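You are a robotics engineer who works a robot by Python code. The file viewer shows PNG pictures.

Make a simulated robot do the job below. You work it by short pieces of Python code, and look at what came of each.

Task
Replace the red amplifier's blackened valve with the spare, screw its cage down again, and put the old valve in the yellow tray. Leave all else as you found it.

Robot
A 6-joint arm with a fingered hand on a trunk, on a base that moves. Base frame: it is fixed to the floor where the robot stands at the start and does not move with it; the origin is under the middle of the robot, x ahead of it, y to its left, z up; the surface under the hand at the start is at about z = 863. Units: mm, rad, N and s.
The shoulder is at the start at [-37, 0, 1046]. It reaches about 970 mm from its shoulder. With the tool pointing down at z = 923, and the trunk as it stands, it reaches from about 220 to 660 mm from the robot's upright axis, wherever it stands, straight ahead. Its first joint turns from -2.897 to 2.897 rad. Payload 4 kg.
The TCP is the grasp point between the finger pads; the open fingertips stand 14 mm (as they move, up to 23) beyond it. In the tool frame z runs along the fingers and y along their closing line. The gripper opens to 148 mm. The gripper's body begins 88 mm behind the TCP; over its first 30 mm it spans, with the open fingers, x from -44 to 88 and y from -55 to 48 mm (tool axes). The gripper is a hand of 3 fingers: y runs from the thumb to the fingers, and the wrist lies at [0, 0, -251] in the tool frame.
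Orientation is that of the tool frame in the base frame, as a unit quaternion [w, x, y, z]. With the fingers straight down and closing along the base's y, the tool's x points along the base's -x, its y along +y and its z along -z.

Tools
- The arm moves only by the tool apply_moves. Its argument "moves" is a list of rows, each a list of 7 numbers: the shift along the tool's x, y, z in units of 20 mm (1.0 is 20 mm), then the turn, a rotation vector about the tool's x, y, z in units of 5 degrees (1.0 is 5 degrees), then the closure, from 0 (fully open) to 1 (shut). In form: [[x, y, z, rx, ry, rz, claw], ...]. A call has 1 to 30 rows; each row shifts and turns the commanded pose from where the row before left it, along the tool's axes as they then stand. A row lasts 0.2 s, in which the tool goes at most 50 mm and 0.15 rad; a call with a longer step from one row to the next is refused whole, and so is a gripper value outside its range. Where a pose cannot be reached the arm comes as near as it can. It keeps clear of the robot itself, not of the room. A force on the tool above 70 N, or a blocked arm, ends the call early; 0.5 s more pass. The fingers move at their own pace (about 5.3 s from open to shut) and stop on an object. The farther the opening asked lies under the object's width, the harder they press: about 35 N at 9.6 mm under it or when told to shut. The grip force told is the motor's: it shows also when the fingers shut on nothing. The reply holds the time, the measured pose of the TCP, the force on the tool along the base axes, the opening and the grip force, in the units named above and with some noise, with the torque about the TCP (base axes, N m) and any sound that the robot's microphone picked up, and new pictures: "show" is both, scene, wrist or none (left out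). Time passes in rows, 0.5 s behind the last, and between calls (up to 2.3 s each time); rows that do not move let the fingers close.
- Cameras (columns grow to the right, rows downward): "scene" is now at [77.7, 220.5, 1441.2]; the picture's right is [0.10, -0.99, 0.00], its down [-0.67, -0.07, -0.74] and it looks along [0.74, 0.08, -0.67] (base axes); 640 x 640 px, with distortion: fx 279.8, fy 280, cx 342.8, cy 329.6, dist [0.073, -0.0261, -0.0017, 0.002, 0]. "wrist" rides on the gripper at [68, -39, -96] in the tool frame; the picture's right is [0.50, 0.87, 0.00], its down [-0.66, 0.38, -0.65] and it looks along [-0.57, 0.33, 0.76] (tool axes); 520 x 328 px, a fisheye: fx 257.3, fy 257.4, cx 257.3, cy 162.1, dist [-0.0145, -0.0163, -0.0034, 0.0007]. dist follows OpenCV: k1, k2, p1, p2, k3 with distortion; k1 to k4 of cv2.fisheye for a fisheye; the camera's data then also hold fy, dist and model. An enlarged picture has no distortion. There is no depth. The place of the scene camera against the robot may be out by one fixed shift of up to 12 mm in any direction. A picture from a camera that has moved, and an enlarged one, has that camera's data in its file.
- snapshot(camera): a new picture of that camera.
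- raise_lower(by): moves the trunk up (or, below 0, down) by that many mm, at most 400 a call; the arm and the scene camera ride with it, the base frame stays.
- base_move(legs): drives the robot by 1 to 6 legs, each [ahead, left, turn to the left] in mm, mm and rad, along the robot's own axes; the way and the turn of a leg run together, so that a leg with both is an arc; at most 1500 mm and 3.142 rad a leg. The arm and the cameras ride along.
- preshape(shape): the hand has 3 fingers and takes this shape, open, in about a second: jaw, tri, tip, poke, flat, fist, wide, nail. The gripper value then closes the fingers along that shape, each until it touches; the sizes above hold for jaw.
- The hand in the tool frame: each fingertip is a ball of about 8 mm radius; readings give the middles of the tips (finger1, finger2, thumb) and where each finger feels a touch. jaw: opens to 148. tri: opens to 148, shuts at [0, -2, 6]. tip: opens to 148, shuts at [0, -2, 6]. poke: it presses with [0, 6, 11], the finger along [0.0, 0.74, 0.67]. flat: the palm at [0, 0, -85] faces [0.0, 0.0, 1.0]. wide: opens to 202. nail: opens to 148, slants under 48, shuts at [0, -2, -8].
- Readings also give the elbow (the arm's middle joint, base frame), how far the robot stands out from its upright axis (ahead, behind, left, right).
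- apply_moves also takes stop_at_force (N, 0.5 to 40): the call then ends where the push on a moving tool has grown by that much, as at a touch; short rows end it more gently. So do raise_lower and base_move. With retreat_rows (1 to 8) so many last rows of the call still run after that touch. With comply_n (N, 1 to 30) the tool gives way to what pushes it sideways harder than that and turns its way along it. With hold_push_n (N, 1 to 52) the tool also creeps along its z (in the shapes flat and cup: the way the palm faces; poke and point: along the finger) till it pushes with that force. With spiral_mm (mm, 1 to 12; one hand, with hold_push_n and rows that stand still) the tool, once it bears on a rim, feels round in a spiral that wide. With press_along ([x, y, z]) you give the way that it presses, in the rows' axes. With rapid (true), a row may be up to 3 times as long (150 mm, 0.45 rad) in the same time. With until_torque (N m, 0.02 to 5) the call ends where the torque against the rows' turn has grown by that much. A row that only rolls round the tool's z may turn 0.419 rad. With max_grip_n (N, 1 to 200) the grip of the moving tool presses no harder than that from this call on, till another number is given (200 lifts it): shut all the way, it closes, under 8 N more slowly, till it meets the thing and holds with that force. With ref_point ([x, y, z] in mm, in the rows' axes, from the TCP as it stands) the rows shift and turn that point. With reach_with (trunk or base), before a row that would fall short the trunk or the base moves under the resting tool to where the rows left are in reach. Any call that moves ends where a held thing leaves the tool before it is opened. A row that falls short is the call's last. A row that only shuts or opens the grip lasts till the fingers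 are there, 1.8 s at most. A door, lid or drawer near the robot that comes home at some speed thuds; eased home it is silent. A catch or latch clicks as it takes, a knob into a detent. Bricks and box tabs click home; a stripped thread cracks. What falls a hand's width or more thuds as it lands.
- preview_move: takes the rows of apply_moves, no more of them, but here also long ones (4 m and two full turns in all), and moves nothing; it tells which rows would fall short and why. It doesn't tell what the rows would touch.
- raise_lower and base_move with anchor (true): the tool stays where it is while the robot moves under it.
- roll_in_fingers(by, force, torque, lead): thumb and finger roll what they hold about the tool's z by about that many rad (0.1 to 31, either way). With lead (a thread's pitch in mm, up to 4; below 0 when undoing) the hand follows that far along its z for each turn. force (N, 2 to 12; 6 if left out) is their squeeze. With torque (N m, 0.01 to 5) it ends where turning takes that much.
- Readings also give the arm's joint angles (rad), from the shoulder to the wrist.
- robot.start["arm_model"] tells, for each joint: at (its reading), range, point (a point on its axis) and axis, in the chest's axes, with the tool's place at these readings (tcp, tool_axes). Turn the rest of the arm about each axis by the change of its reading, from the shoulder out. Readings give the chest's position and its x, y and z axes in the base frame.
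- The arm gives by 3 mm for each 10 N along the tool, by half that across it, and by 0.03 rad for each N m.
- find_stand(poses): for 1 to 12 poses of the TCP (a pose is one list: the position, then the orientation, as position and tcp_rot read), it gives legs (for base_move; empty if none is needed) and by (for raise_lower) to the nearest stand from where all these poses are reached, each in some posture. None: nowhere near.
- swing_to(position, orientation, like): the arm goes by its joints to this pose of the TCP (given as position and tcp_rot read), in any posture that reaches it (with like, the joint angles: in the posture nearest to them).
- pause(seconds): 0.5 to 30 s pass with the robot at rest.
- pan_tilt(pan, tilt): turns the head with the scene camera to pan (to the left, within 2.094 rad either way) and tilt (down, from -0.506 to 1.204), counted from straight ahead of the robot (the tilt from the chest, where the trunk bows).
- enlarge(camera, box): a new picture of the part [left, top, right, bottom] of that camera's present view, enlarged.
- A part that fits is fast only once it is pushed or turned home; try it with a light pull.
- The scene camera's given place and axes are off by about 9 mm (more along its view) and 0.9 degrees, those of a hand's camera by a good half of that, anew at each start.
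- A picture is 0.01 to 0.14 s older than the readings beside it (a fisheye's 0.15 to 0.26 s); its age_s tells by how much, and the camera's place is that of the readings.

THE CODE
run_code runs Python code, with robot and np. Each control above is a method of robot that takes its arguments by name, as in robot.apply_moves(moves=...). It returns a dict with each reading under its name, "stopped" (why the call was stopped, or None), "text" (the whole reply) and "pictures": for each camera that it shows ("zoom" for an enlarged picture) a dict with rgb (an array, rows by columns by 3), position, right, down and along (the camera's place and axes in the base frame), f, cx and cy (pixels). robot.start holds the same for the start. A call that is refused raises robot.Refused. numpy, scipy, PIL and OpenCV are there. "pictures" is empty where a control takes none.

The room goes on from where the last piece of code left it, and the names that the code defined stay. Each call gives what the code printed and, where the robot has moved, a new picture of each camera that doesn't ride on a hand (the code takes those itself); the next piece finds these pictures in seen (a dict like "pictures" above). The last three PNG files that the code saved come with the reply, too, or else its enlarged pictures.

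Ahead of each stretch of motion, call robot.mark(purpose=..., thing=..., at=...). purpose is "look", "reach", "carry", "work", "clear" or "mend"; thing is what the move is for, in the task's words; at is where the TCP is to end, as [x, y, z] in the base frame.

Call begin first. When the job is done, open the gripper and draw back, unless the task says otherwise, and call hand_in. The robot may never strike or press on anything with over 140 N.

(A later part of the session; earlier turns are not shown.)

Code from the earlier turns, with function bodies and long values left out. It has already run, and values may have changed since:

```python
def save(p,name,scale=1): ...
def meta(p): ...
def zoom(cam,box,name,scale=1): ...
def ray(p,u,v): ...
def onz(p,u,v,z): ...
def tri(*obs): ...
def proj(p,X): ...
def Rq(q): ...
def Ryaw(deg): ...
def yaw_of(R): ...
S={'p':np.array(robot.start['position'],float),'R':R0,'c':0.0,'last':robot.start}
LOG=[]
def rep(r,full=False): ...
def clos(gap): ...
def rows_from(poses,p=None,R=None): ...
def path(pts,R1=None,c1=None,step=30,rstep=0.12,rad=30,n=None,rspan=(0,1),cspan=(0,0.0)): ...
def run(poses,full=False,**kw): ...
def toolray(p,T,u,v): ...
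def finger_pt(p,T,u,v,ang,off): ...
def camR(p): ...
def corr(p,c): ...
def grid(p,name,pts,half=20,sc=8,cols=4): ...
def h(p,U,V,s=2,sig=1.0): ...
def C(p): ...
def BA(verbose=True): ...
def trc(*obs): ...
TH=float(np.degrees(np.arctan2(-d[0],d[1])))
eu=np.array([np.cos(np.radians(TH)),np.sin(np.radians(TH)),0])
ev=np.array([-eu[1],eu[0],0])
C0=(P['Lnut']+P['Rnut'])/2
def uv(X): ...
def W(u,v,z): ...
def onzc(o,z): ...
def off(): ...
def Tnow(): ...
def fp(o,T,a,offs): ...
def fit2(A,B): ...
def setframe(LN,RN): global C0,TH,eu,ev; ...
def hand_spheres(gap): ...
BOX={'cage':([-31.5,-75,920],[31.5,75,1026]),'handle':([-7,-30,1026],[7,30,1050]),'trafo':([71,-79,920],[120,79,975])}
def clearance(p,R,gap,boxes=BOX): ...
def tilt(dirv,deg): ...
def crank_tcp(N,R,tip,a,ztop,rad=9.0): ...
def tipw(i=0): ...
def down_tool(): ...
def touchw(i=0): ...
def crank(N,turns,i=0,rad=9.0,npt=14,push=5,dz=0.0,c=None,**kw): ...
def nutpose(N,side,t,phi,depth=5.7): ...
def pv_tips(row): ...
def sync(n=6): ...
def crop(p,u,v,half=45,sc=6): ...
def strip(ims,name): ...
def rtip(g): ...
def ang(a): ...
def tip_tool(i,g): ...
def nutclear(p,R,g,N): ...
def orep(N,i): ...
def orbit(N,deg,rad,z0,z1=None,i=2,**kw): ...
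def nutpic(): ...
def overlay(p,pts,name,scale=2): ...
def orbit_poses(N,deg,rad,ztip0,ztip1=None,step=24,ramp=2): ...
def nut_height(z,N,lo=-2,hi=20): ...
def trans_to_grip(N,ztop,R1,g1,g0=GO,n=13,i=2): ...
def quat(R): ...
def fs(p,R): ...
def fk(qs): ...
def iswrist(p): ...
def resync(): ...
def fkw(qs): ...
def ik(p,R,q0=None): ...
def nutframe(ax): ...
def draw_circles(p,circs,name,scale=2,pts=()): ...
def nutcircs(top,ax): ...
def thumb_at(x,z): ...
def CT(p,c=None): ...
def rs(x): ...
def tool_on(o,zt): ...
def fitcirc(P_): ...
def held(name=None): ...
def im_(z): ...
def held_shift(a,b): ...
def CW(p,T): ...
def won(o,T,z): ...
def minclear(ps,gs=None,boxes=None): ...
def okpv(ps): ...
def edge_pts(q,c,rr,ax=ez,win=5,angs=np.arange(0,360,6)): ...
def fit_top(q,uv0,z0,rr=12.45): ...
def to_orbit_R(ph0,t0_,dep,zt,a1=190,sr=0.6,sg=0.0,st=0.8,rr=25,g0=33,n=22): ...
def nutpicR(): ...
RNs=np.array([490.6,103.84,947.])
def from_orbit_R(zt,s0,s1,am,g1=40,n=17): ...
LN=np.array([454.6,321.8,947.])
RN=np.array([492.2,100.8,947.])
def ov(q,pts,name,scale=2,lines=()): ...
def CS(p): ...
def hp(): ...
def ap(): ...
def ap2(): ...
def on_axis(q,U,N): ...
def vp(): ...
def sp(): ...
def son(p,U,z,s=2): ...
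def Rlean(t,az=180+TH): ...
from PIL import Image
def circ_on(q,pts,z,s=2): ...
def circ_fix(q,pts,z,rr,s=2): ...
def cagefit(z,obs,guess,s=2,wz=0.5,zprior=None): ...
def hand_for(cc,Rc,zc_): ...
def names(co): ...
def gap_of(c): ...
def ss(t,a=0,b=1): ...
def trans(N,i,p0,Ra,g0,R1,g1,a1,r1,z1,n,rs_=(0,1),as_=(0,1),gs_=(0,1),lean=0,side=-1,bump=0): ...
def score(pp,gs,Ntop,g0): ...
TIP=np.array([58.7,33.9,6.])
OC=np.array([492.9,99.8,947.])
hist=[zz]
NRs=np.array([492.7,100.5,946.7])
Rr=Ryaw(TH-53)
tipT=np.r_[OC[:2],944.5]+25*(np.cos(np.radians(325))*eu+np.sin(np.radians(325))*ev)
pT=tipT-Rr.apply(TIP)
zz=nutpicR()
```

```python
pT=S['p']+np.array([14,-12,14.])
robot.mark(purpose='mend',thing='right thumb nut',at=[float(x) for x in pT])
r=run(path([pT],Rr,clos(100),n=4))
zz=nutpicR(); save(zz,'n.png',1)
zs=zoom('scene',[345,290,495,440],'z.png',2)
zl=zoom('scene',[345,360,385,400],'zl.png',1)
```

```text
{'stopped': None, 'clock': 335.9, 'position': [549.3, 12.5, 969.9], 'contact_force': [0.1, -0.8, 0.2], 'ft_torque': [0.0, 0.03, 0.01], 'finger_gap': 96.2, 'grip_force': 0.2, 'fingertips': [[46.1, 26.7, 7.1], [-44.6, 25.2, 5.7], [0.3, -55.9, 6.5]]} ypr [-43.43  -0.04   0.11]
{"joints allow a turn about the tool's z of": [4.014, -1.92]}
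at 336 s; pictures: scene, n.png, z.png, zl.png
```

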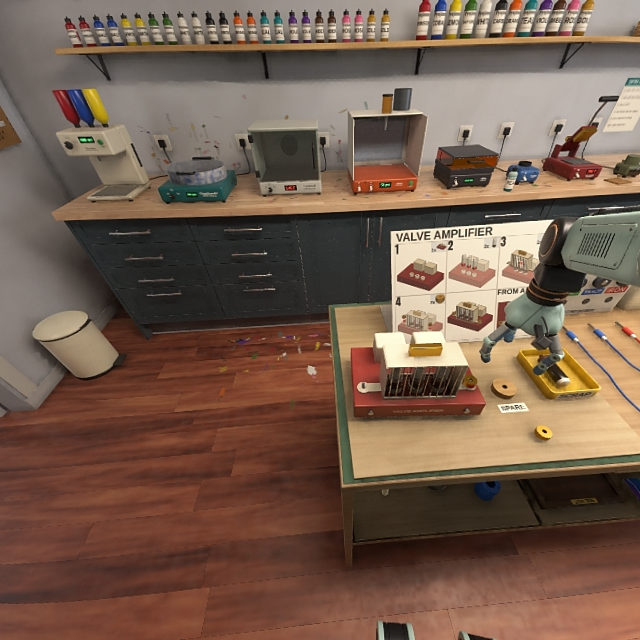

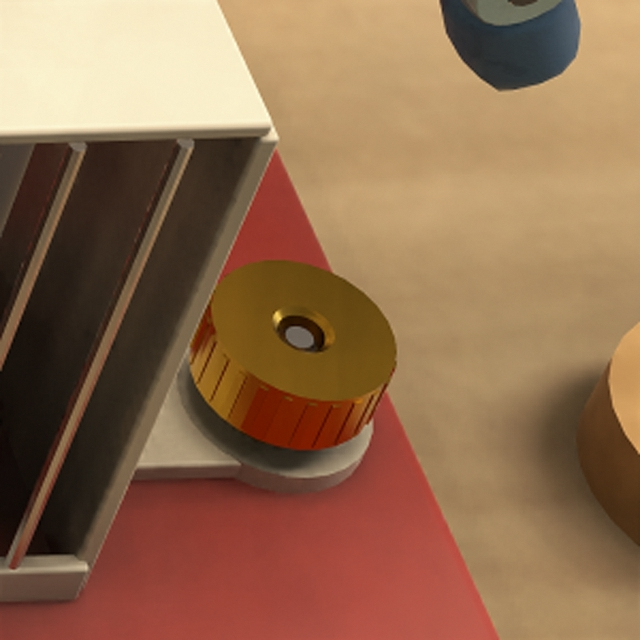

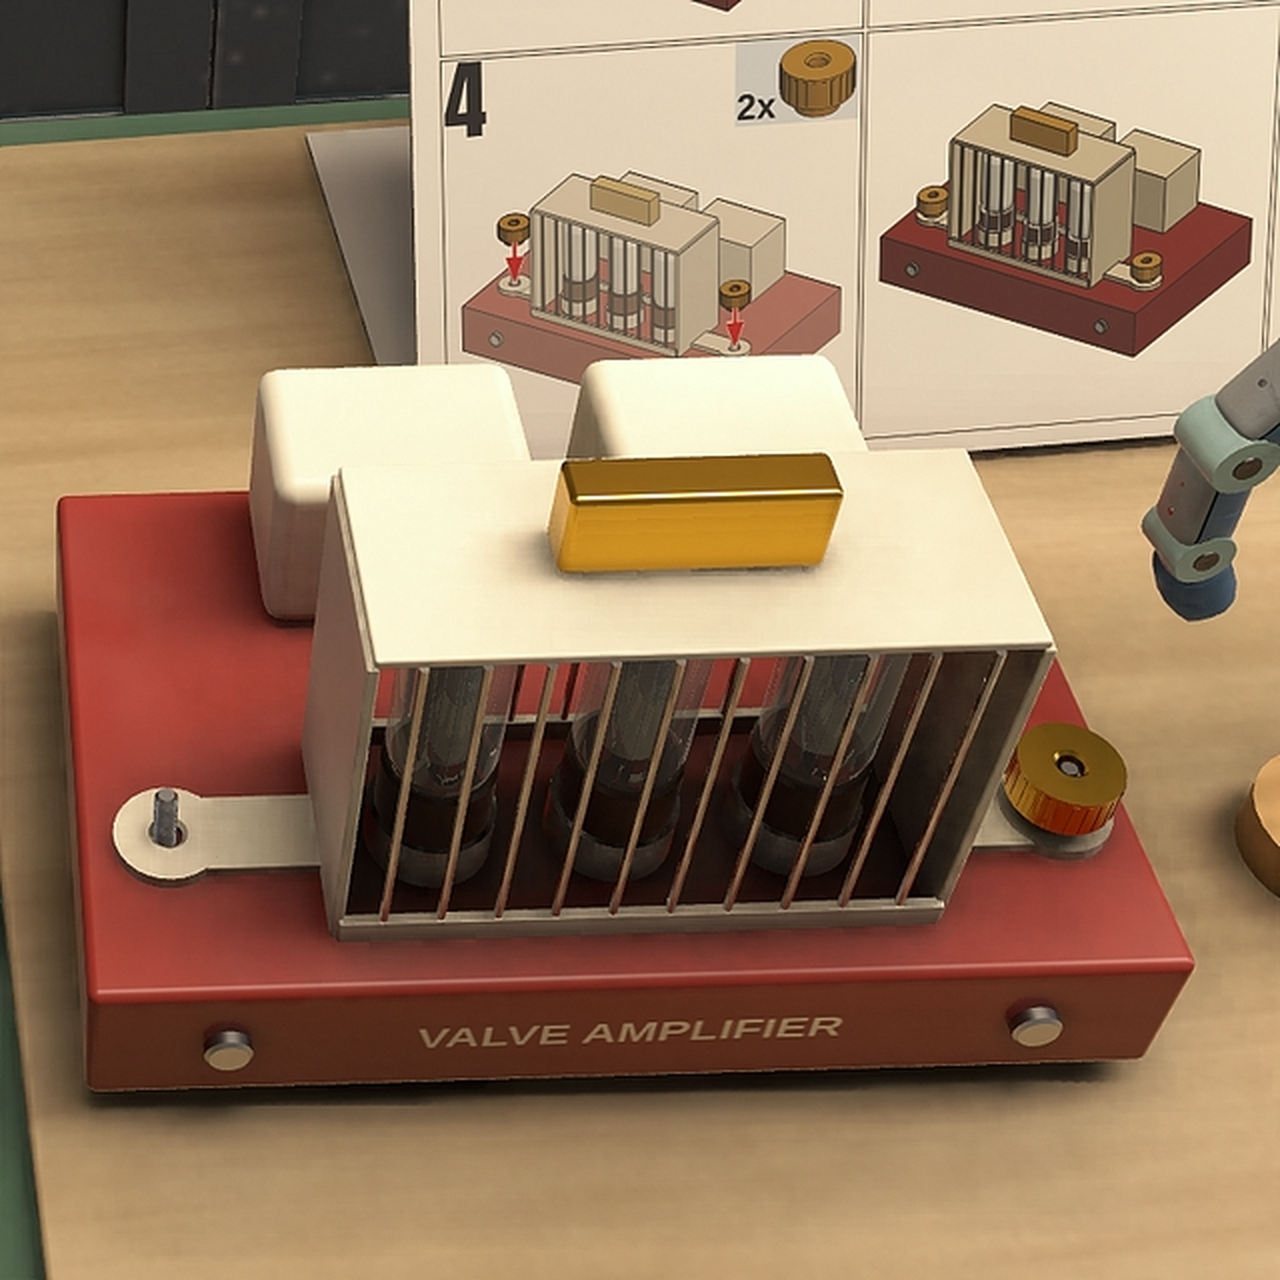

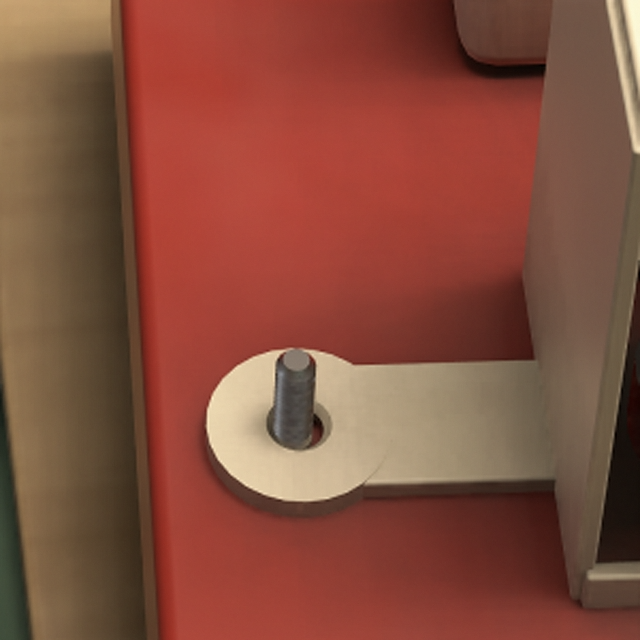

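```python
SL=son(zl,(296,359),945,1); SR=son(zz,(301,336),945,1); print(SL,SR,np.linalg.norm(SL-SR), son(zz,(304,330),946.6,1))
LN_old,RN_old,TH_old=LN.copy(),RN.copy(),TH
LN=np.r_[SL[:2],946.6]; RN=np.r_[SR[:2],946.6]
setframe(LN,RN); print(TH,C0)
NRs=RN+np.array([0.7,-0.6,0])
pG,RG=nutpose(NRs,-1,13,15,5.3)[:2]
up=-RG.apply([0,0,1.])
ps=path([pG+up*32-ev*12,pG+up*20],RG,clos(37),step=14,rad=12,rspan=(0.0,0.9),cspan=(0,0.85))
gs=[gap_of(q[2]) for q in ps]
print(len(ps),score(ps,gs,NRs,100),minclear(ps,gs,BOX)); print(np.round([uv(q[0]) for q in ps],0).tolist()); okpv(ps)
```

```text
[454.88 324.41 945.  ] [484.9  102.01 945.  ] 224.41186345160622 [484.77 102.06 946.6 ]
TH 7.688975430698633 C0 [469.89 213.21   0.  ] span 224.41186345160622
7.688975430698633 [469.89 213.21   0.  ]
15 (7.7, 10.3) {'cage': 7.7, 'handle': 61.5, 'trafo': 31.9, 'chassis': 22.6, 'spare': 62.8}
[[49.0, -207.0, 965.0], [47.0, -202.0, 966.0], [43.0, -197.0, 967.0], [39.0, -191.0, 968.0], [35.0, -183.0, 969.0], [30.0, -176.0, 971.0], [25.0, -168.0, 972.0], [20.0, -160.0, 973.0], [15.0, -153.0, 975.0], [10.0, -145.0, 976.0], [6.0, -138.0, 977.0], [3.0, -131.0, 976.0], [2.0, -126.0, 972.0], [2.0, -121.0, 969.0], [2.0, -119.0, 967.0]]
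15 every row is in reach
at 336 s; pictures: scene
```

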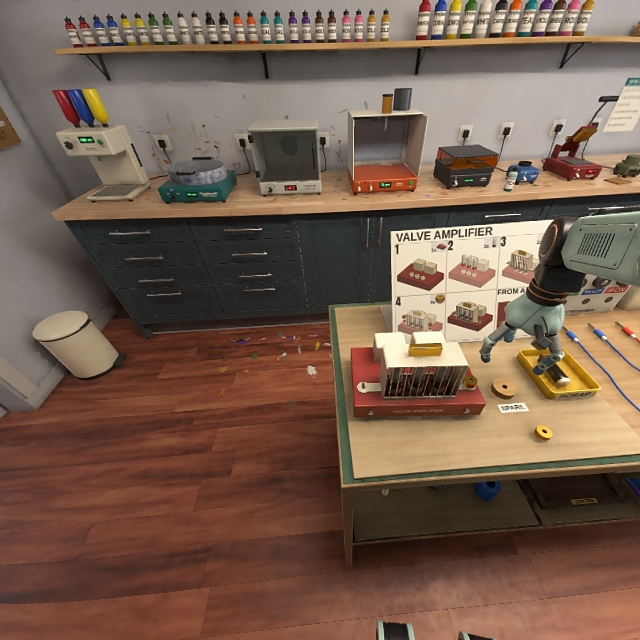

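```python
robot.mark(purpose='reach',thing='right thumb nut',at=[float(x) for x in pG])
r=run(ps)
w=robot.snapshot(camera='wrist')['pictures']['wrist']; u0=proj(CW(w,(S['p'],S['R'])),RN)
zw=zoom('wrist',[int(u0[0])-45,int(u0[1])-45,int(u0[0])+45,int(u0[1])+45],'zw.png',2)
qw=CW(zw,(S['p'],S['R']))
print(fit_top(qw,proj(qw,RN),946.6),RN)
```

```text
{'stopped': None, 'clock': 339.4, 'position': [486.7, 96.4, 969.3], 'contact_force': [-0.5, -0.5, 0.0], 'ft_torque': [0.0, -0.01, 0.01], 'finger_gap': 38.4, 'grip_force': 0.1, 'fingertips': [[22.4, 12.7, 5.9], [-22.3, 13.4, 4.9], [0.7, -26.1, 5.2]]} ypr [21.87  5.01 11.91]
{"joints allow a turn about the tool's z of": [5.061, -0.698]}
(array([484.8 , 102.03, 946.6 ]), 12.38, array([485.01, 102.51, 946.  ]), 3) [484.9  102.01 946.6 ]
at 339 s; pictures: scene, zw.png
```

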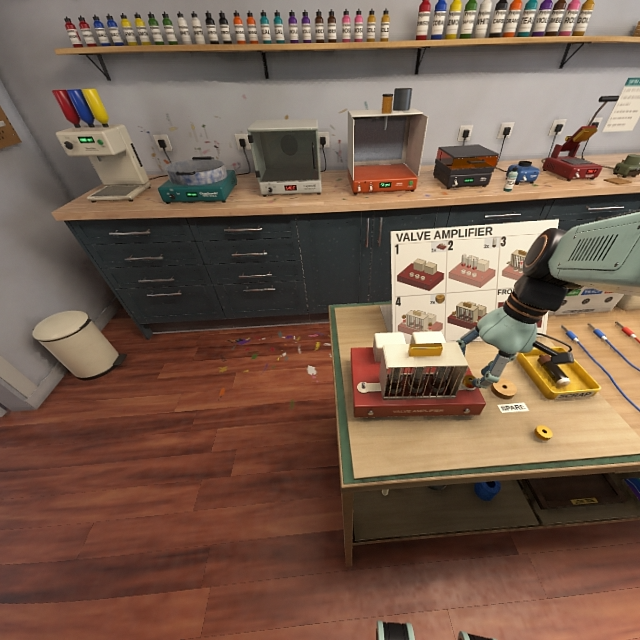

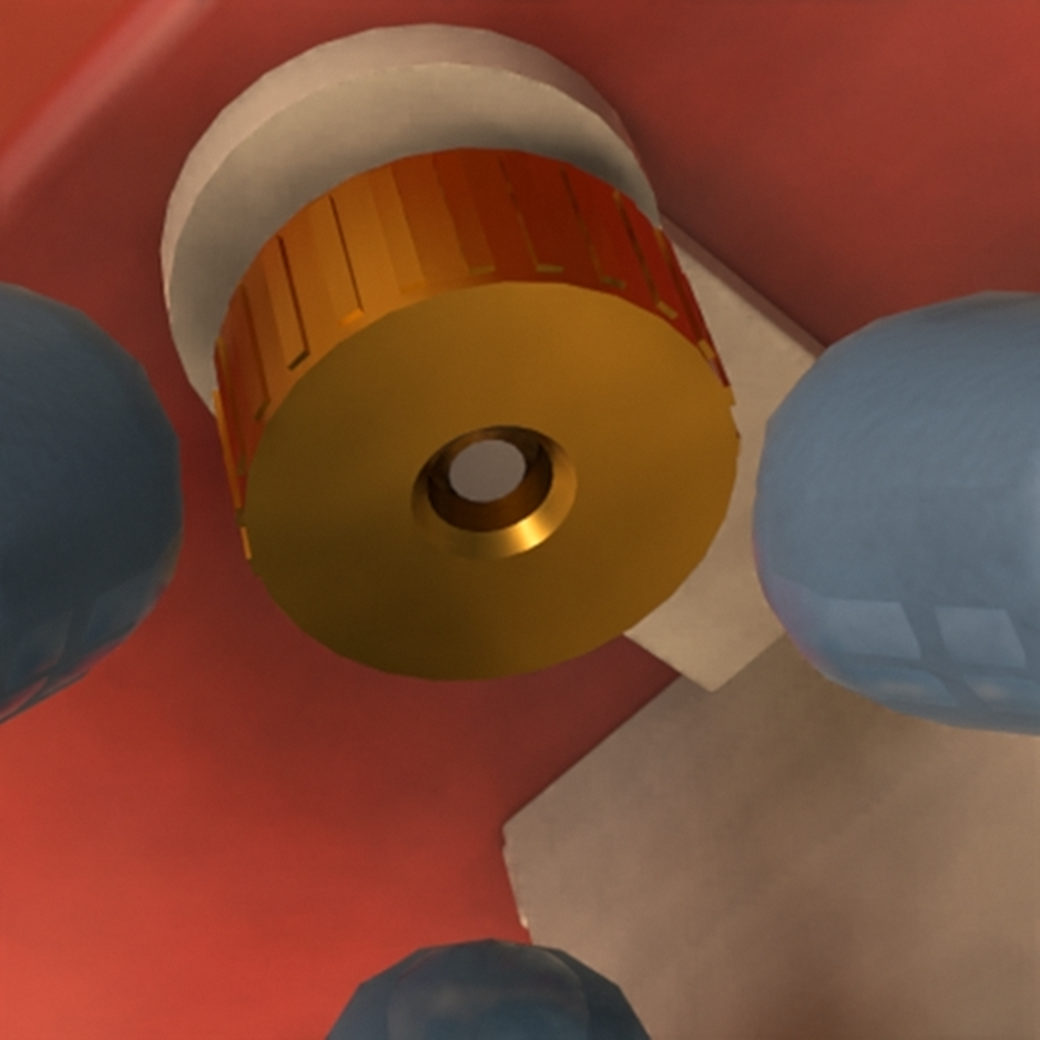

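```python
pts=[(246,515),(262,430),(340,342),(440,293),(540,281),(640,305),(715,370),(738,450),(700,565),(620,636),(490,679),(370,668),(280,607)]
for z in (943,945,946.6,948): print(z,circ_on(qw,pts,z))
print(S['p'], np.mean([robot.snapshot(camera='wrist')['pictures']['wrist']['position'] for _ in range(6)],0)-RG.apply([68,-39,-96]))
```

```text
943 (array([485.35, 100.92]), 12.54, 0.1)
945 (array([484.67,  99.38]), 12.31, 0.09)
946.6 (array([484.12,  98.15]), 12.13, 0.09)
948 (array([483.64,  97.07]), 11.97, 0.09)
[487.86  96.01 966.63] [487.65  96.41 971.03]
at 339 s; pictures: none, as the robot has not moved
```

```python
sync(10)
print((Rq(r['tcp_rot'])*S['R'].inv()).as_rotvec(degrees=True))
qw=CW(zw,(S['p'],S['R']))
for z in (945,946.6,948): print(z,circ_on(qw,pts,z))
print(pG,NRs)
```

```text
sync [488.78  97.04 969.93] was [487.86  96.01 966.63] meas [486.7, 96.4, 969.3]
[-0.14  0.09 -0.28]
945 (array([486.72, 102.94]), 12.69, 0.1)
946.6 (array([486.17, 101.71]), 12.51, 0.1)
948 (array([485.69, 100.63]), 12.35, 0.09)
[486.12 100.17 947.15] [485.6  101.41 946.6 ]
at 339 s; pictures: scene
```

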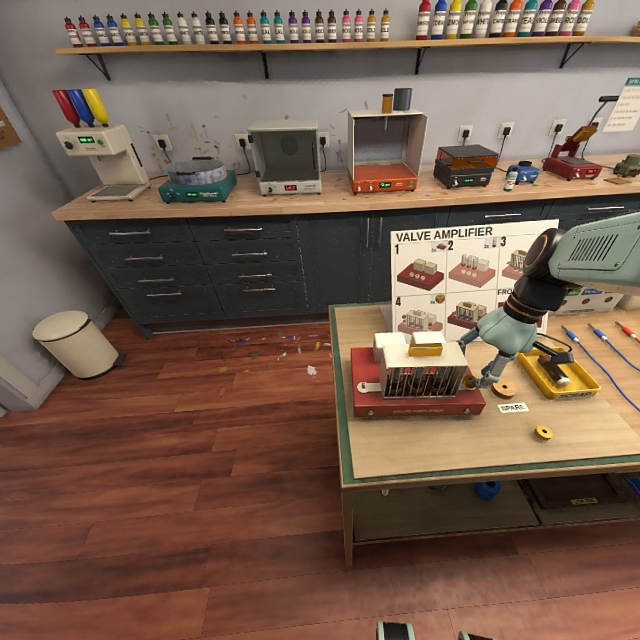

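```python
NRs=np.array([486.6,101.6,946.6])
pG,RG=nutpose(NRs,-1,13,15,5.3)[:2]
r=run(path([pG],RG,clos(35),n=5),stop_at_force=4)
if not r['stopped']:
    r=run([(pG,RG,1.0)]*3,max_grip_n=15)
zwa=zoom('wrist',[193,95,313,215],'zw.png',2)
```

```text
{'stopped': None, 'clock': 340.8, 'position': [487.2, 101.2, 948.2], 'contact_force': [-1.2, 0.4, -0.6], 'ft_torque': [0.02, 0.0, -0.01], 'finger_gap': 34.7, 'grip_force': 0.1, 'fingertips': [[22.4, 11.8, 6.0], [-22.3, 13.4, 4.9], [-0.4, -24.8, 6.4]]} ypr [21.87  5.01 11.91]
{"joints allow a turn about the tool's z of": [5.061, -0.698]}
{'stopped': None, 'clock': 342.4, 'position': [487.5, 101.1, 947.8], 'contact_force': [0.3, -1.4, 0.0], 'ft_torque': [-0.03, -0.03, -0.01], 'finger_gap': 22.2, 'grip_force': 9.9, 'fingertips': [[17.0, 10.8, 6.1], [-14.6, 7.8, 4.6], [0.3, -18.4, 5.9]]} ypr [21.88  4.99 11.79]
{'mean force': [0.25, -0.39, -0.01], 'touch': [[13.4, 7.3, 5.3], [-9.2, 6.9, 4.3], [0.8, -13.1, 7.1]], "joints allow a turn about the tool's z of": [5.061, -0.698]}
at 342 s; pictures: scene, zw.png
```

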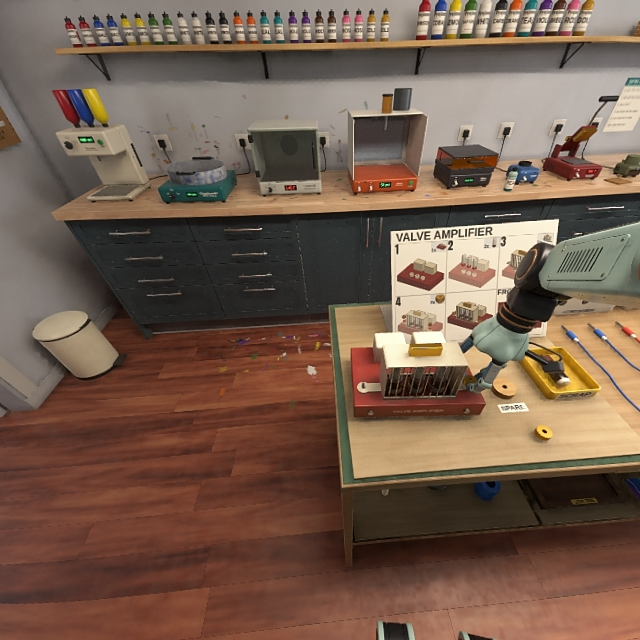

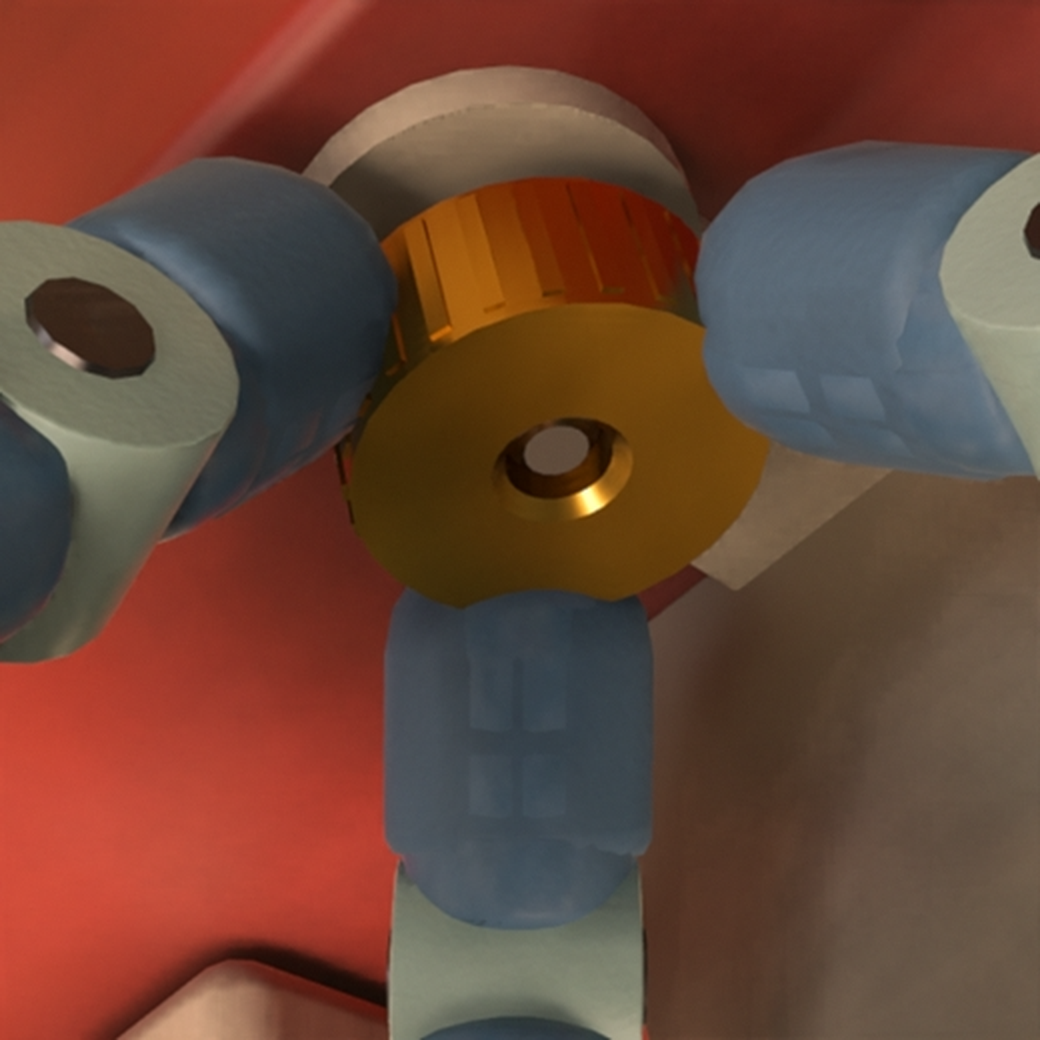

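```python
import cv2
def unwrap(zw,N,T=None):
    q=CW(zw,T or (S['p'],S['R']))
    a0=np.degrees(np.arctan2(*(np.array(q['position'])-N)[[1,0]])); a0=round(a0/30)*30
    A=np.radians(np.arange(UA0-50,UA0+50,0.1)); Z=np.arange(1.5,-13,-0.1)
    P_=np.array([[N+np.array([12.6*np.cos(a),12.6*np.sin(a),z]) for a in A[::20]] for z in Z[::12]])
    U=np.array([[proj(q,p) for p in row] for row in P_],dtype=np.float32)
    U=cv2.resize(U,(1000,150),interpolation=cv2.INTER_LINEAR)
    return cv2.remap(np.ascontiguousarray(zw['rgb']),U[...,0],U[...,1],cv2.INTER_CUBIC)
UA0=np.degrees(np.arctan2(*(Ryaw(TH).apply([68,-39,0])-ev*20)[[1,0]]))
uw=[unwrap(zwa,np.array([486.2,101.7,946.6]))]
sa=nutpicR()
robot.mark(purpose='work',thing='right thumb nut',at=[float(x) for x in nutpose(NRs,-1,13,-17,5.3)[0]])
ps=[tuple(nutpose(NRs,-1,13,ph,5.3)[:2])+(1.0,) for ph in np.arange(13,-17.1,-2.5)]
r=run(ps+[ps[-1]]*2,max_grip_n=15,until_torque=0.3)
print(r['tcp_rot'])
zwb=zoom('wrist',[193,95,313,215],'zw.png',2); sb=nutpicR()
strip([Image.fromarray(z['rgb'][200:510,160:440]).resize((560,620),Image.LANCZOS) for z in (zz,sa,sb)],'n.png')
```

```text
{'stopped': None, 'clock': 346.5, 'position': [485.8, 99.7, 947.8], 'contact_force': [0.4, -2.8, -0.7], 'ft_torque': [-0.16, 0.0, 0.19], 'finger_gap': 20.9, 'grip_force': 15.0, 'fingertips': [[15.3, 8.5, 5.2], [-14.9, 9.7, 6.1], [-0.6, -17.2, 6.5]]} ypr [-8.76 -2.14 12.73]
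{'mean force': [0.06, -3.05, 0.21], 'touch': [[11.7, 7.6, 4.9], [-11.7, 5.5, 4.9], [-0.3, -13.1, 6.3]], "joints allow a turn about the tool's z of": [4.712, -1.222]}
[0.01, 0.078, 0.991, 0.112]
at 347 s; pictures: scene, zw.png, n.png
```

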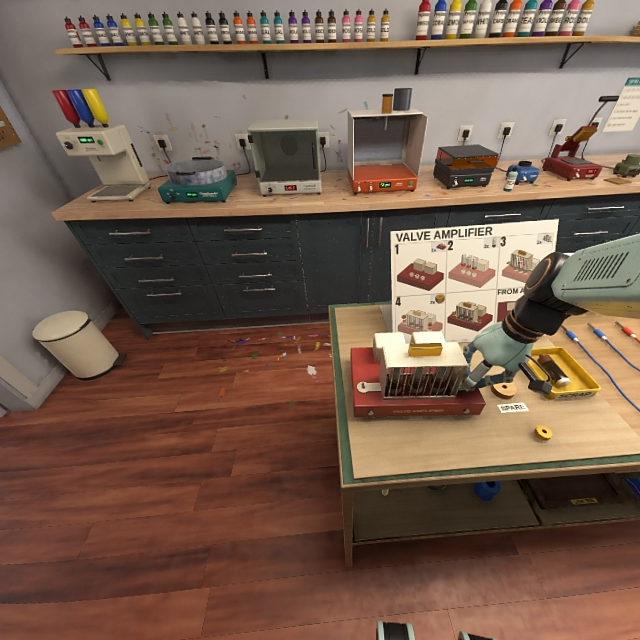

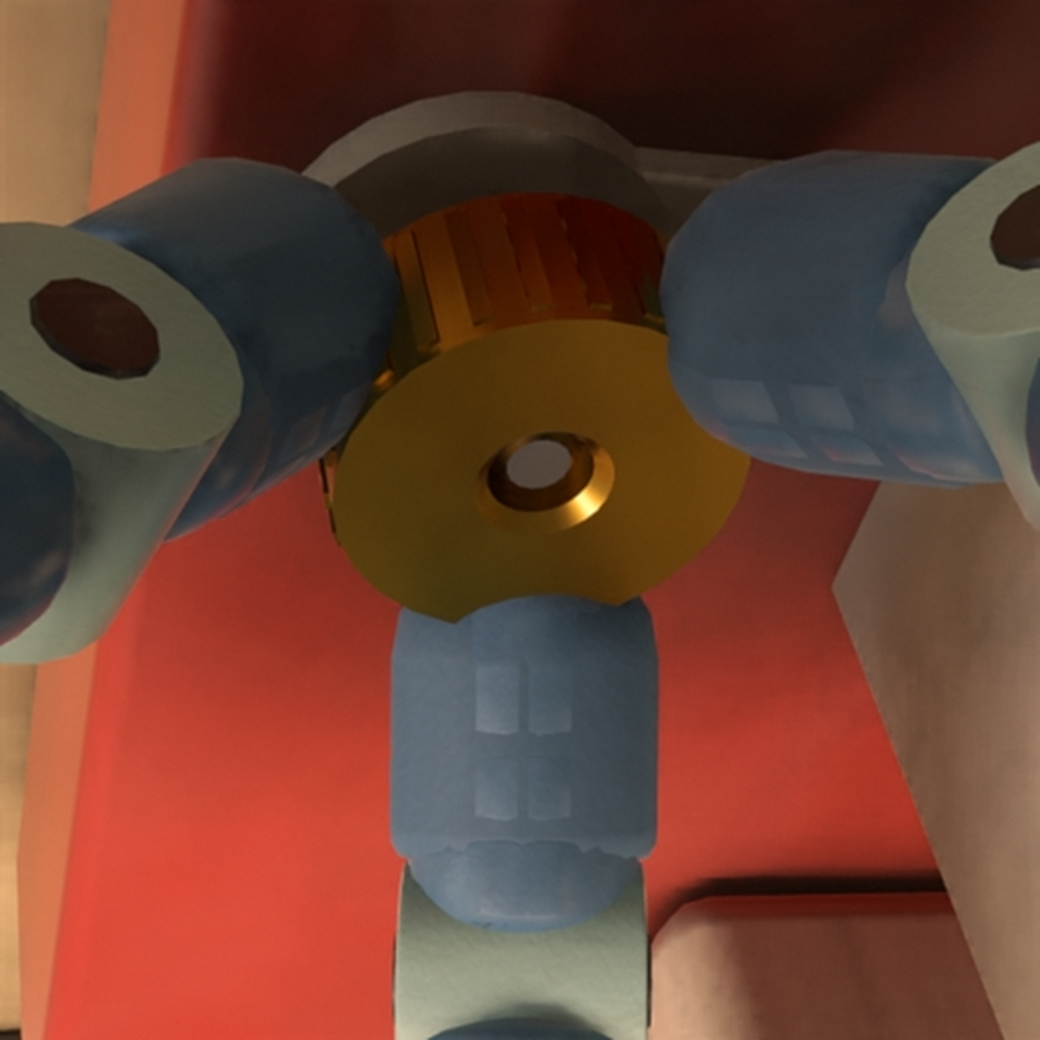

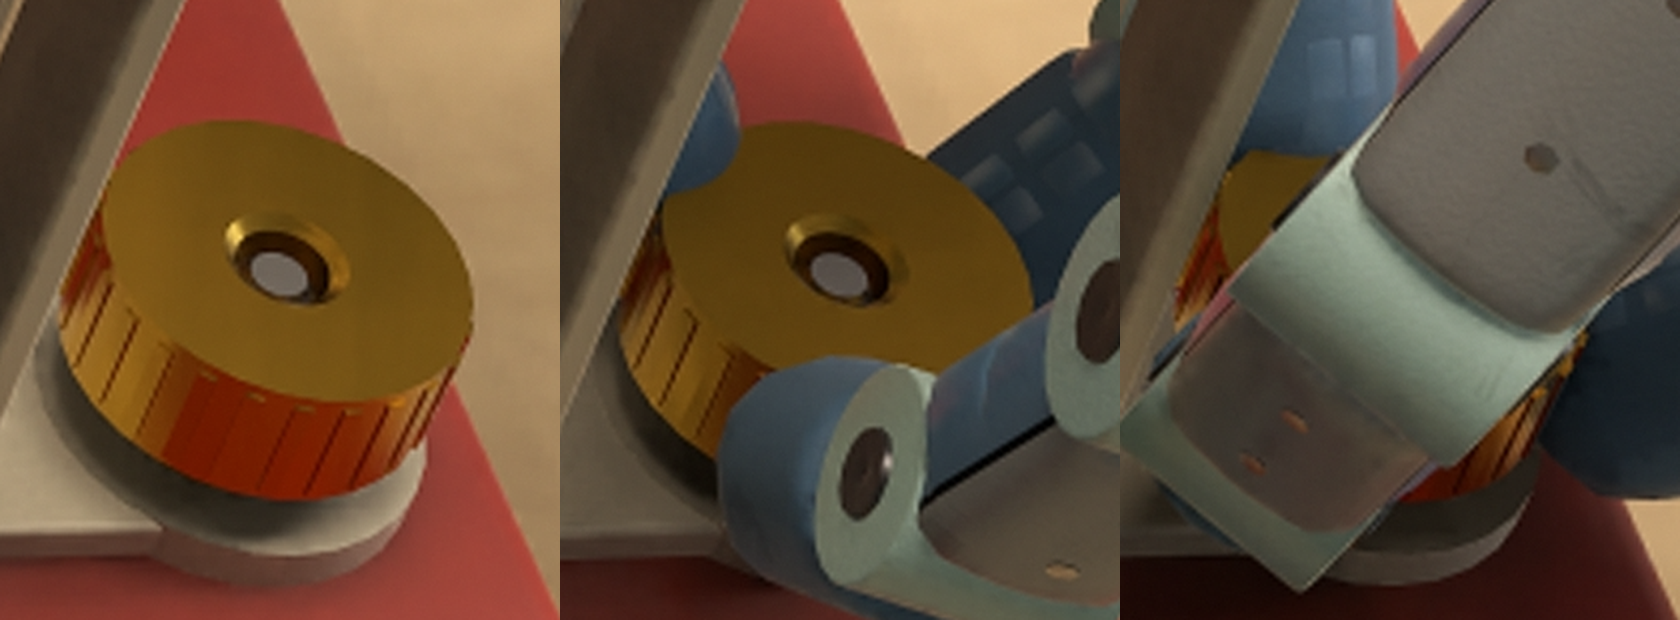

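```python
def unwrap2(q,N,A0,A1):
    A=np.radians(np.linspace(A0,A1,41)); Z=np.linspace(1.5,-13,12)
    U=np.array([[proj(q,N+np.array([12.65*np.cos(a),12.65*np.sin(a),z])) for a in A] for z in Z])
    from scipy.ndimage import zoom as zm
    W_=int(abs(A1-A0)*10)+1
    U=np.stack([zm(U[...,k],(150/12,W_/41),order=1) for k in (0,1)],-1).astype(np.float32)
    im=cv2.remap(np.ascontiguousarray(q['rgb']),U[...,0],U[...,1],cv2.INTER_CUBIC).astype(float)
    return np.clip(255*(im/np.percentile(im,99))**0.7,0,255).astype(np.uint8)
Ta=(pG,RG); Tb=(S['p'].copy(),S['R'])
rows=[]
for z_,T_,c_ in ((zwa,Ta,(563,469)),(zwb,Tb,(545,481))):
    q=CW(z_,T_); q['rgb']=z_['rgb']; N_=onz(q,(c_[0]+.5)/2-.5,(c_[1]+.5)/2-.5,946.6); print(N_)
    rows.append(unwrap2(q,N_,UA0-65,UA0+65))
Image.fromarray(np.vstack(rows)).save('u.png')
rows=[]
for z_ in (zz,sa,sb):
    q=CS(z_); q['rgb']=z_['rgb']; rows.append(unwrap2(q,np.array([484.77,102.06,946.6]),80,230))
Image.fromarray(np.vstack(rows)).save('u2.png')
```

```text
[483.82 100.3  946.6 ]
[484.66 101.27 946.6 ]
at 347 s; pictures: u.png, u2.png
```

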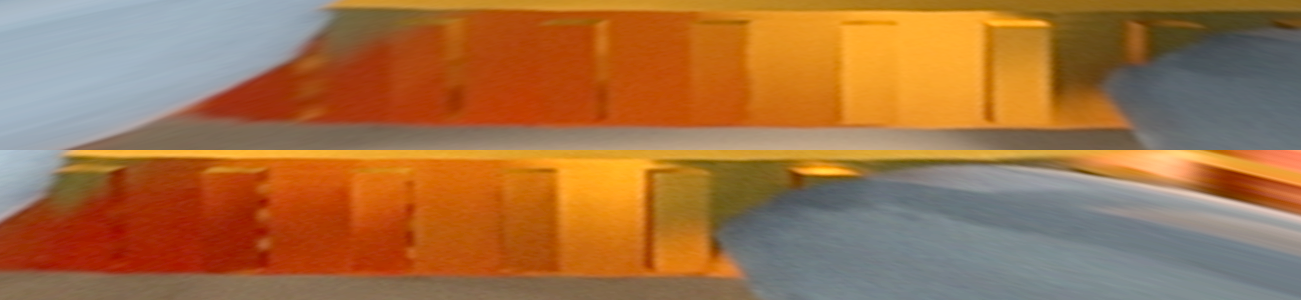

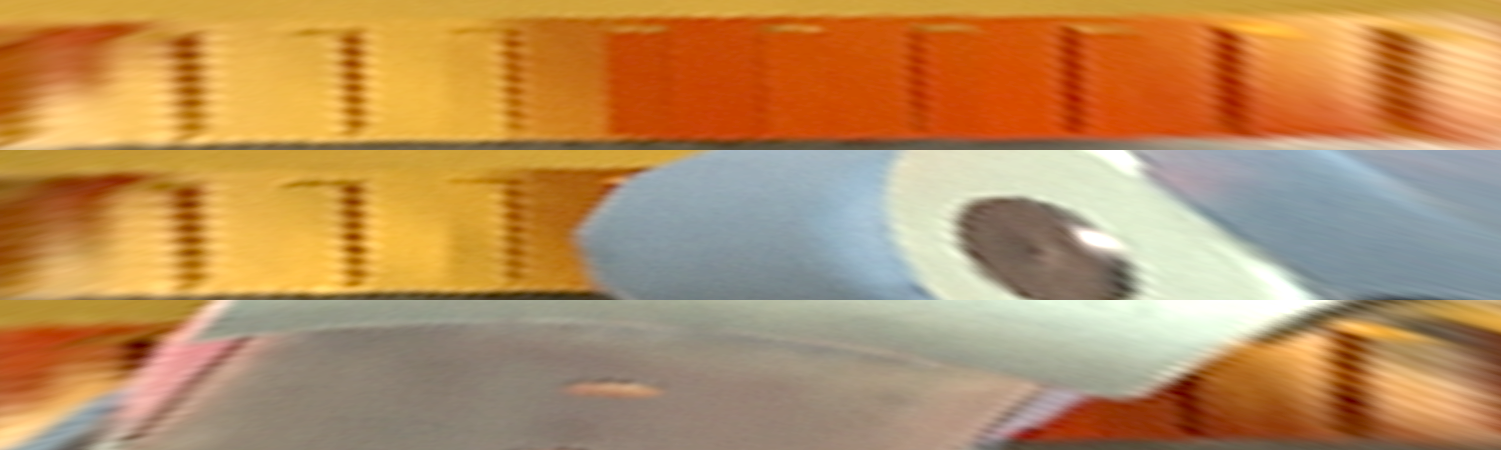

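```python
print(len(LOG),type(LOG[0]))
for l in LOG:
    d=l if isinstance(l,dict) else l[0]
    if d.get('grip_force',0)>3 and d['clock']<200 and abs(d['position'][2]-950)<15:
        print(d['clock'],d['position'],np.round(yaw_of(Rq(d['tcp_rot'])),1),d['contact_force'],d['ft_torque'],d['grip_force'],d['finger_gap'],(d['stopped'] or '')[:60])
```

```text
116 <class 'dict'>
25.5 [428.3, 329.8, 944.6] [-3.2 -6.9 -1. ] [-0.5, 2.2, -0.4] [0.03, 0.0, 0.02] 34.8 0.1 the grip shut on nothing
33.6 [461.5, 318.9, 956.6] [-50.8  -3.4 -19.3] [-0.8, -2.3, 4.1] [-0.08, 0.02, 0.02] 14.5 9.4 
38.2 [455.4, 325.6, 947.1] [-68.7   2.8 -16.5] [-0.1, -0.3, -0.9] [0.07, -0.02, -0.01] 21.6 25.6 
39.2 [455.1, 325.7, 947.0] [-57.2  -0.7 -16.6] [-0.3, 0.3, -0.6] [0.13, 0.03, -0.02] 22.9 25.6 
40.6 [452.5, 323.8, 945.8] [-30.3  -8.4 -14.5] [2.1, 0.0, -1.6] [0.14, 0.09, -0.01] 30.6 25.5 
77.4 [452.5, 321.4, 949.0] [-49.8  -0.    0.4] [1.2, 0.8, -0.7] [0.03, 0.01, 0.02] 18.7 25.2 
149.0 [493.1, 99.7, 947.4] [-6.1 -1.9 16.6] [0.2, 0.4, 0.7] [-0.05, -0.01, 0.03] 12.9 22.7 
150.1 [493.1, 99.8, 947.2] [ 2.3  0.6 16.8] [0.5, 0.4, -0.8] [-0.06, -0.01, 0.01] 12.5 22.7 
151.4 [494.3, 98.7, 946.5] [28.3  8.4 14.9] [0.2, -0.9, 0.7] [-0.06, 0.0, 0.0] 12.5 23.3 
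189.1 [493.0, 100.6, 947.6] [ 9.4 -0.  -0.1] [-0.4, -0.8, 0.2] [-0.02, 0.0, 0.0] 3.1 20.8
at 347 s; pictures: none, as the robot has not moved
```

```python
ps=[tuple(nutpose(NRs,-1,13,ph,5.3)[:2])+(1.0,) for ph in (-17,-17,-18,-19,-20,-20,-20)]
r=run(ps,max_grip_n=24,until_torque=0.15)
if r['stopped']: sync()
zwc=zoom('wrist',[193,95,313,215],'zw.png',1); sc=nutpicR()
rows=[]
for z_ in (zz,sb,sc):
    q=CS(z_); q['rgb']=z_['rgb']; rows.append(unwrap2(q,np.array([484.77,102.06,946.6]),80,230))
Image.fromarray(np.vstack(rows)).save('u2.png')
```

```text
{'stopped': None, 'clock': 348.0, 'position': [485.7, 99.5, 947.4], 'contact_force': [-2.3, -3.2, -0.8], 'ft_torque': [-0.12, 0.0, 0.21], 'finger_gap': 21.2, 'grip_force': 24.1, 'fingertips': [[15.3, 8.5, 5.2], [-15.6, 8.9, 5.5], [0.4, -17.7, 5.6]]} ypr [-11.72  -2.68  12.54]
{'mean force': [-2.58, -3.4, -0.22], 'touch': [[11.9, 7.5, 5.0], [-11.0, 5.7, 5.0], [0.6, -12.2, 5.6]], "joints allow a turn about the tool's z of": [4.538, -1.222]}
at 348 s; pictures: scene, zw.png, u2.png
```

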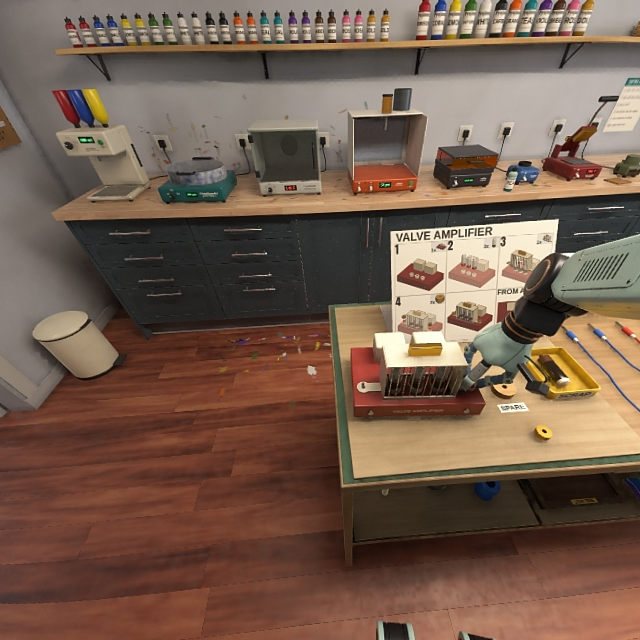

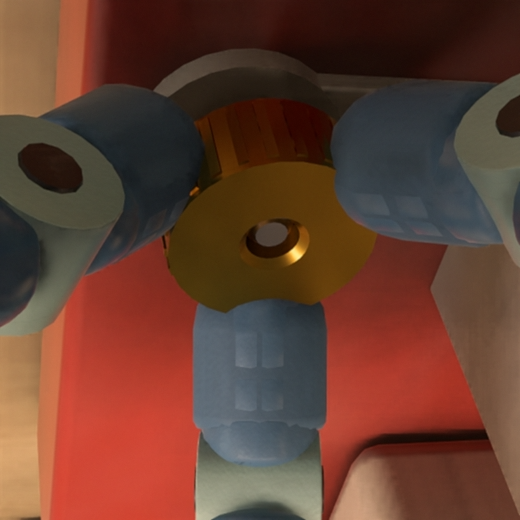

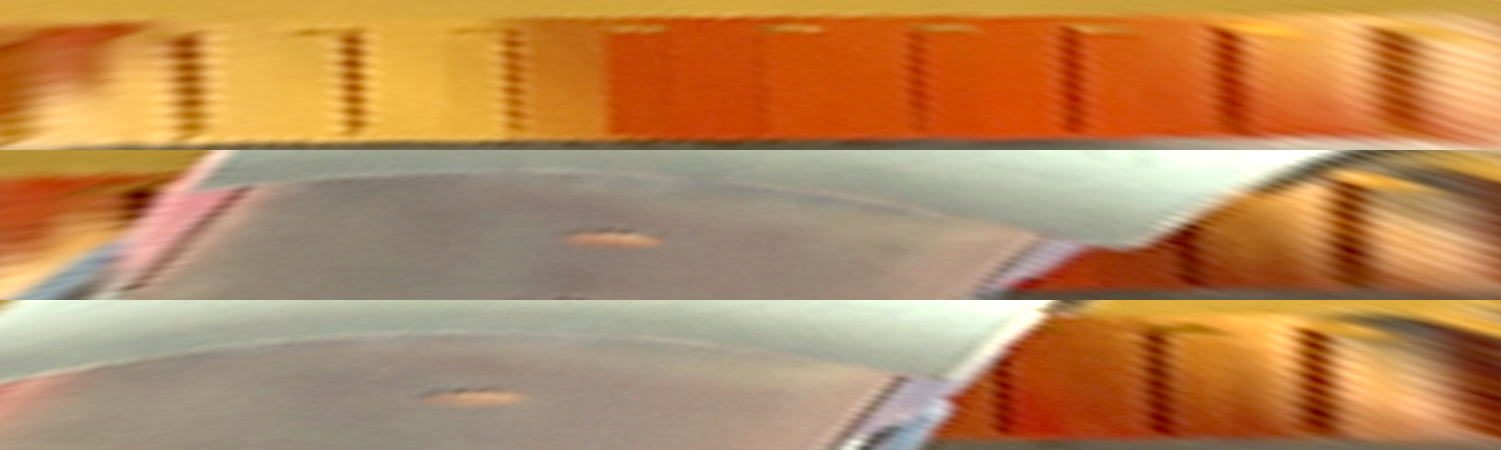

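```python
print([clearance(*nutpose(NRs,-1,13,-20,5.3)[:2],g,BOX)['cage'] for g in (23,29,32)])
ps=[(S['p'].copy(),S['R'],clos(30))]*2
r=run(ps)
sd=nutpicR()
rows=[]
for z_ in (zz,sc,sd):
    q=CS(z_); q['rgb']=z_['rgb']; rows.append(unwrap2(q,np.array([484.77,102.06,946.6]),80,230))
Image.fromarray(np.vstack(rows)).save('u2.png')
zwd=zoom('wrist',[193,95,313,215],'zw.png',1)
```

```text
[3.1, 1.6, 0.9]
{'stopped': None, 'clock': 349.4, 'position': [486.0, 99.9, 947.8], 'contact_force': [0.3, 0.0, 0.5], 'ft_torque': [0.01, -0.02, 0.0], 'finger_gap': 30.3, 'grip_force': 0.1, 'fingertips': [[19.2, 10.4, 6.4], [-18.5, 10.4, 5.5], [0.4, -22.8, 4.1]]} ypr [-12.03  -2.97  12.74]
{'mean force': [-0.73, -1.17, 0.19], "joints allow a turn about the tool's z of": [4.538, -1.222]}
at 349 s; pictures: scene, u2.png, zw.png
```

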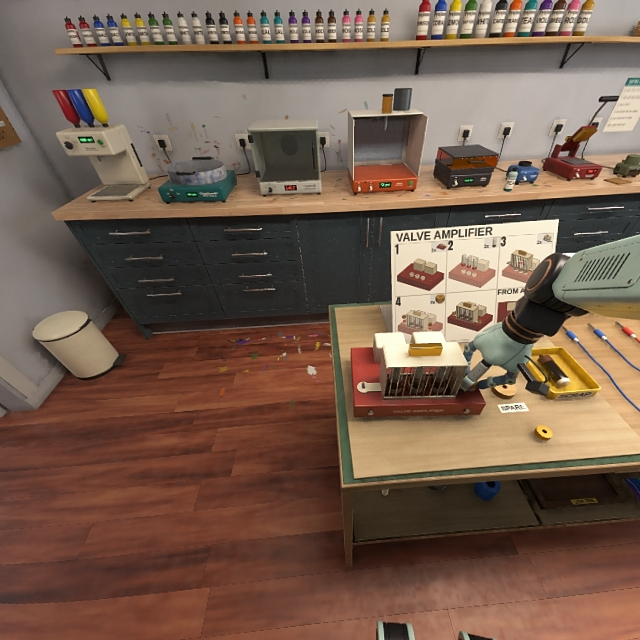

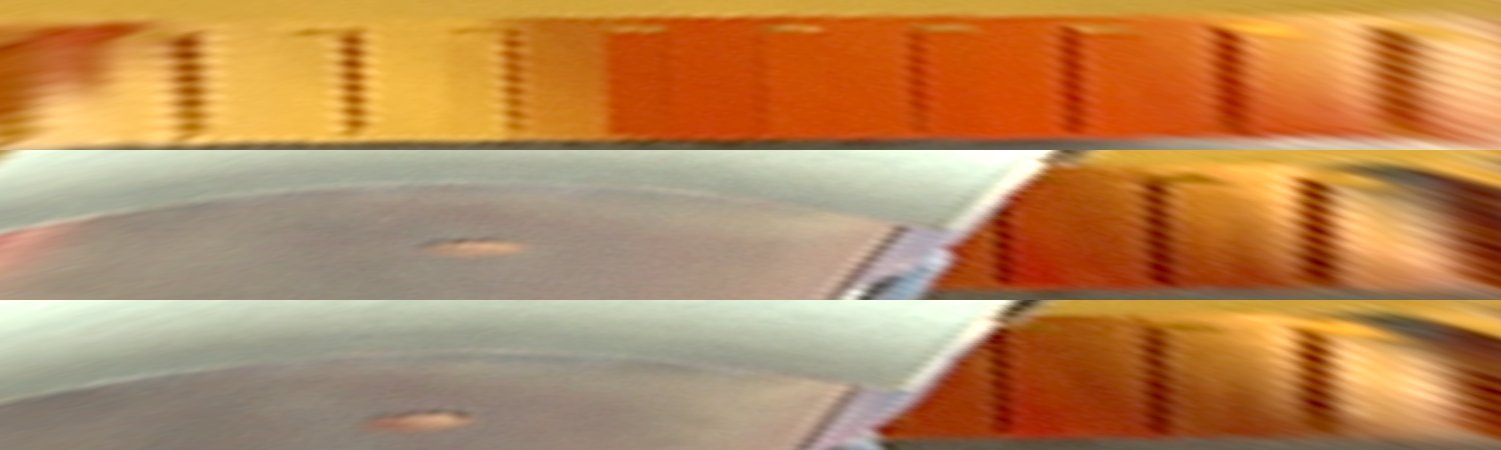

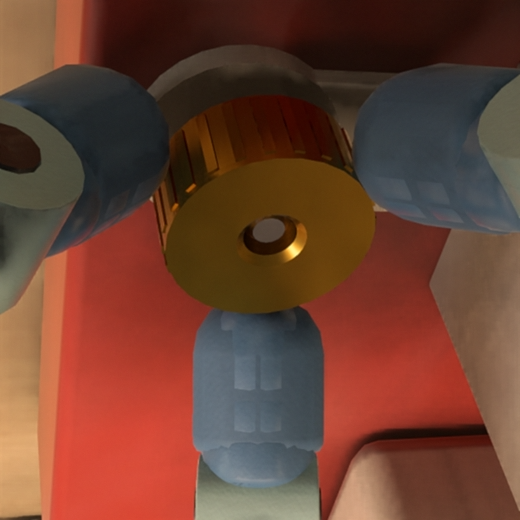

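```python
found={}
def scan(n,o,d=0):
    if isinstance(o,dict):
        if 'rgb' in o and hasattr(o['rgb'],'shape'):
            found.setdefault(id(o['rgb']),(n,o)); return
        if d<3:
            for k_,v in o.items(): scan(f'{n}[{k_!r}]',v,d+1)
    elif isinstance(o,(list,tuple)) and d<3 and len(o)<200:
        for i,v in enumerate(o): scan(f'{n}[{i}]',v,d+1)
for n,o in list(globals().items()):
    if n not in ('G','found','__builtins__'): scan(n,o)
L=list(found.values()); print(len(L))
from PIL import ImageDraw
cols=10; th=160
sheet=Image.new('RGB',(cols*th,((len(L)-1)//cols+1)*th))
for i,(n,o) in enumerate(L):
    im=Image.fromarray(o['rgb']).resize((th,th)); ImageDraw.Draw(im).text((2,2),f'{i} {n}'[:26],fill=(0,255,255)); sheet.paste(im,((i%cols)*th,(i//cols)*th))
sheet.save('sheet.png')
```

```text
155
at 349 s; pictures: none, as the robot has not moved
```

```python
sheet.crop((0,0,1600,960)).save('s1.png'); sheet.crop((0,960,1600,1920)).save('s2.png'); sheet.crop((0,1920,1600,2560)).save('s3.png')
```

```text
at 349 s; pictures: s1.png, s2.png, s3.png
```

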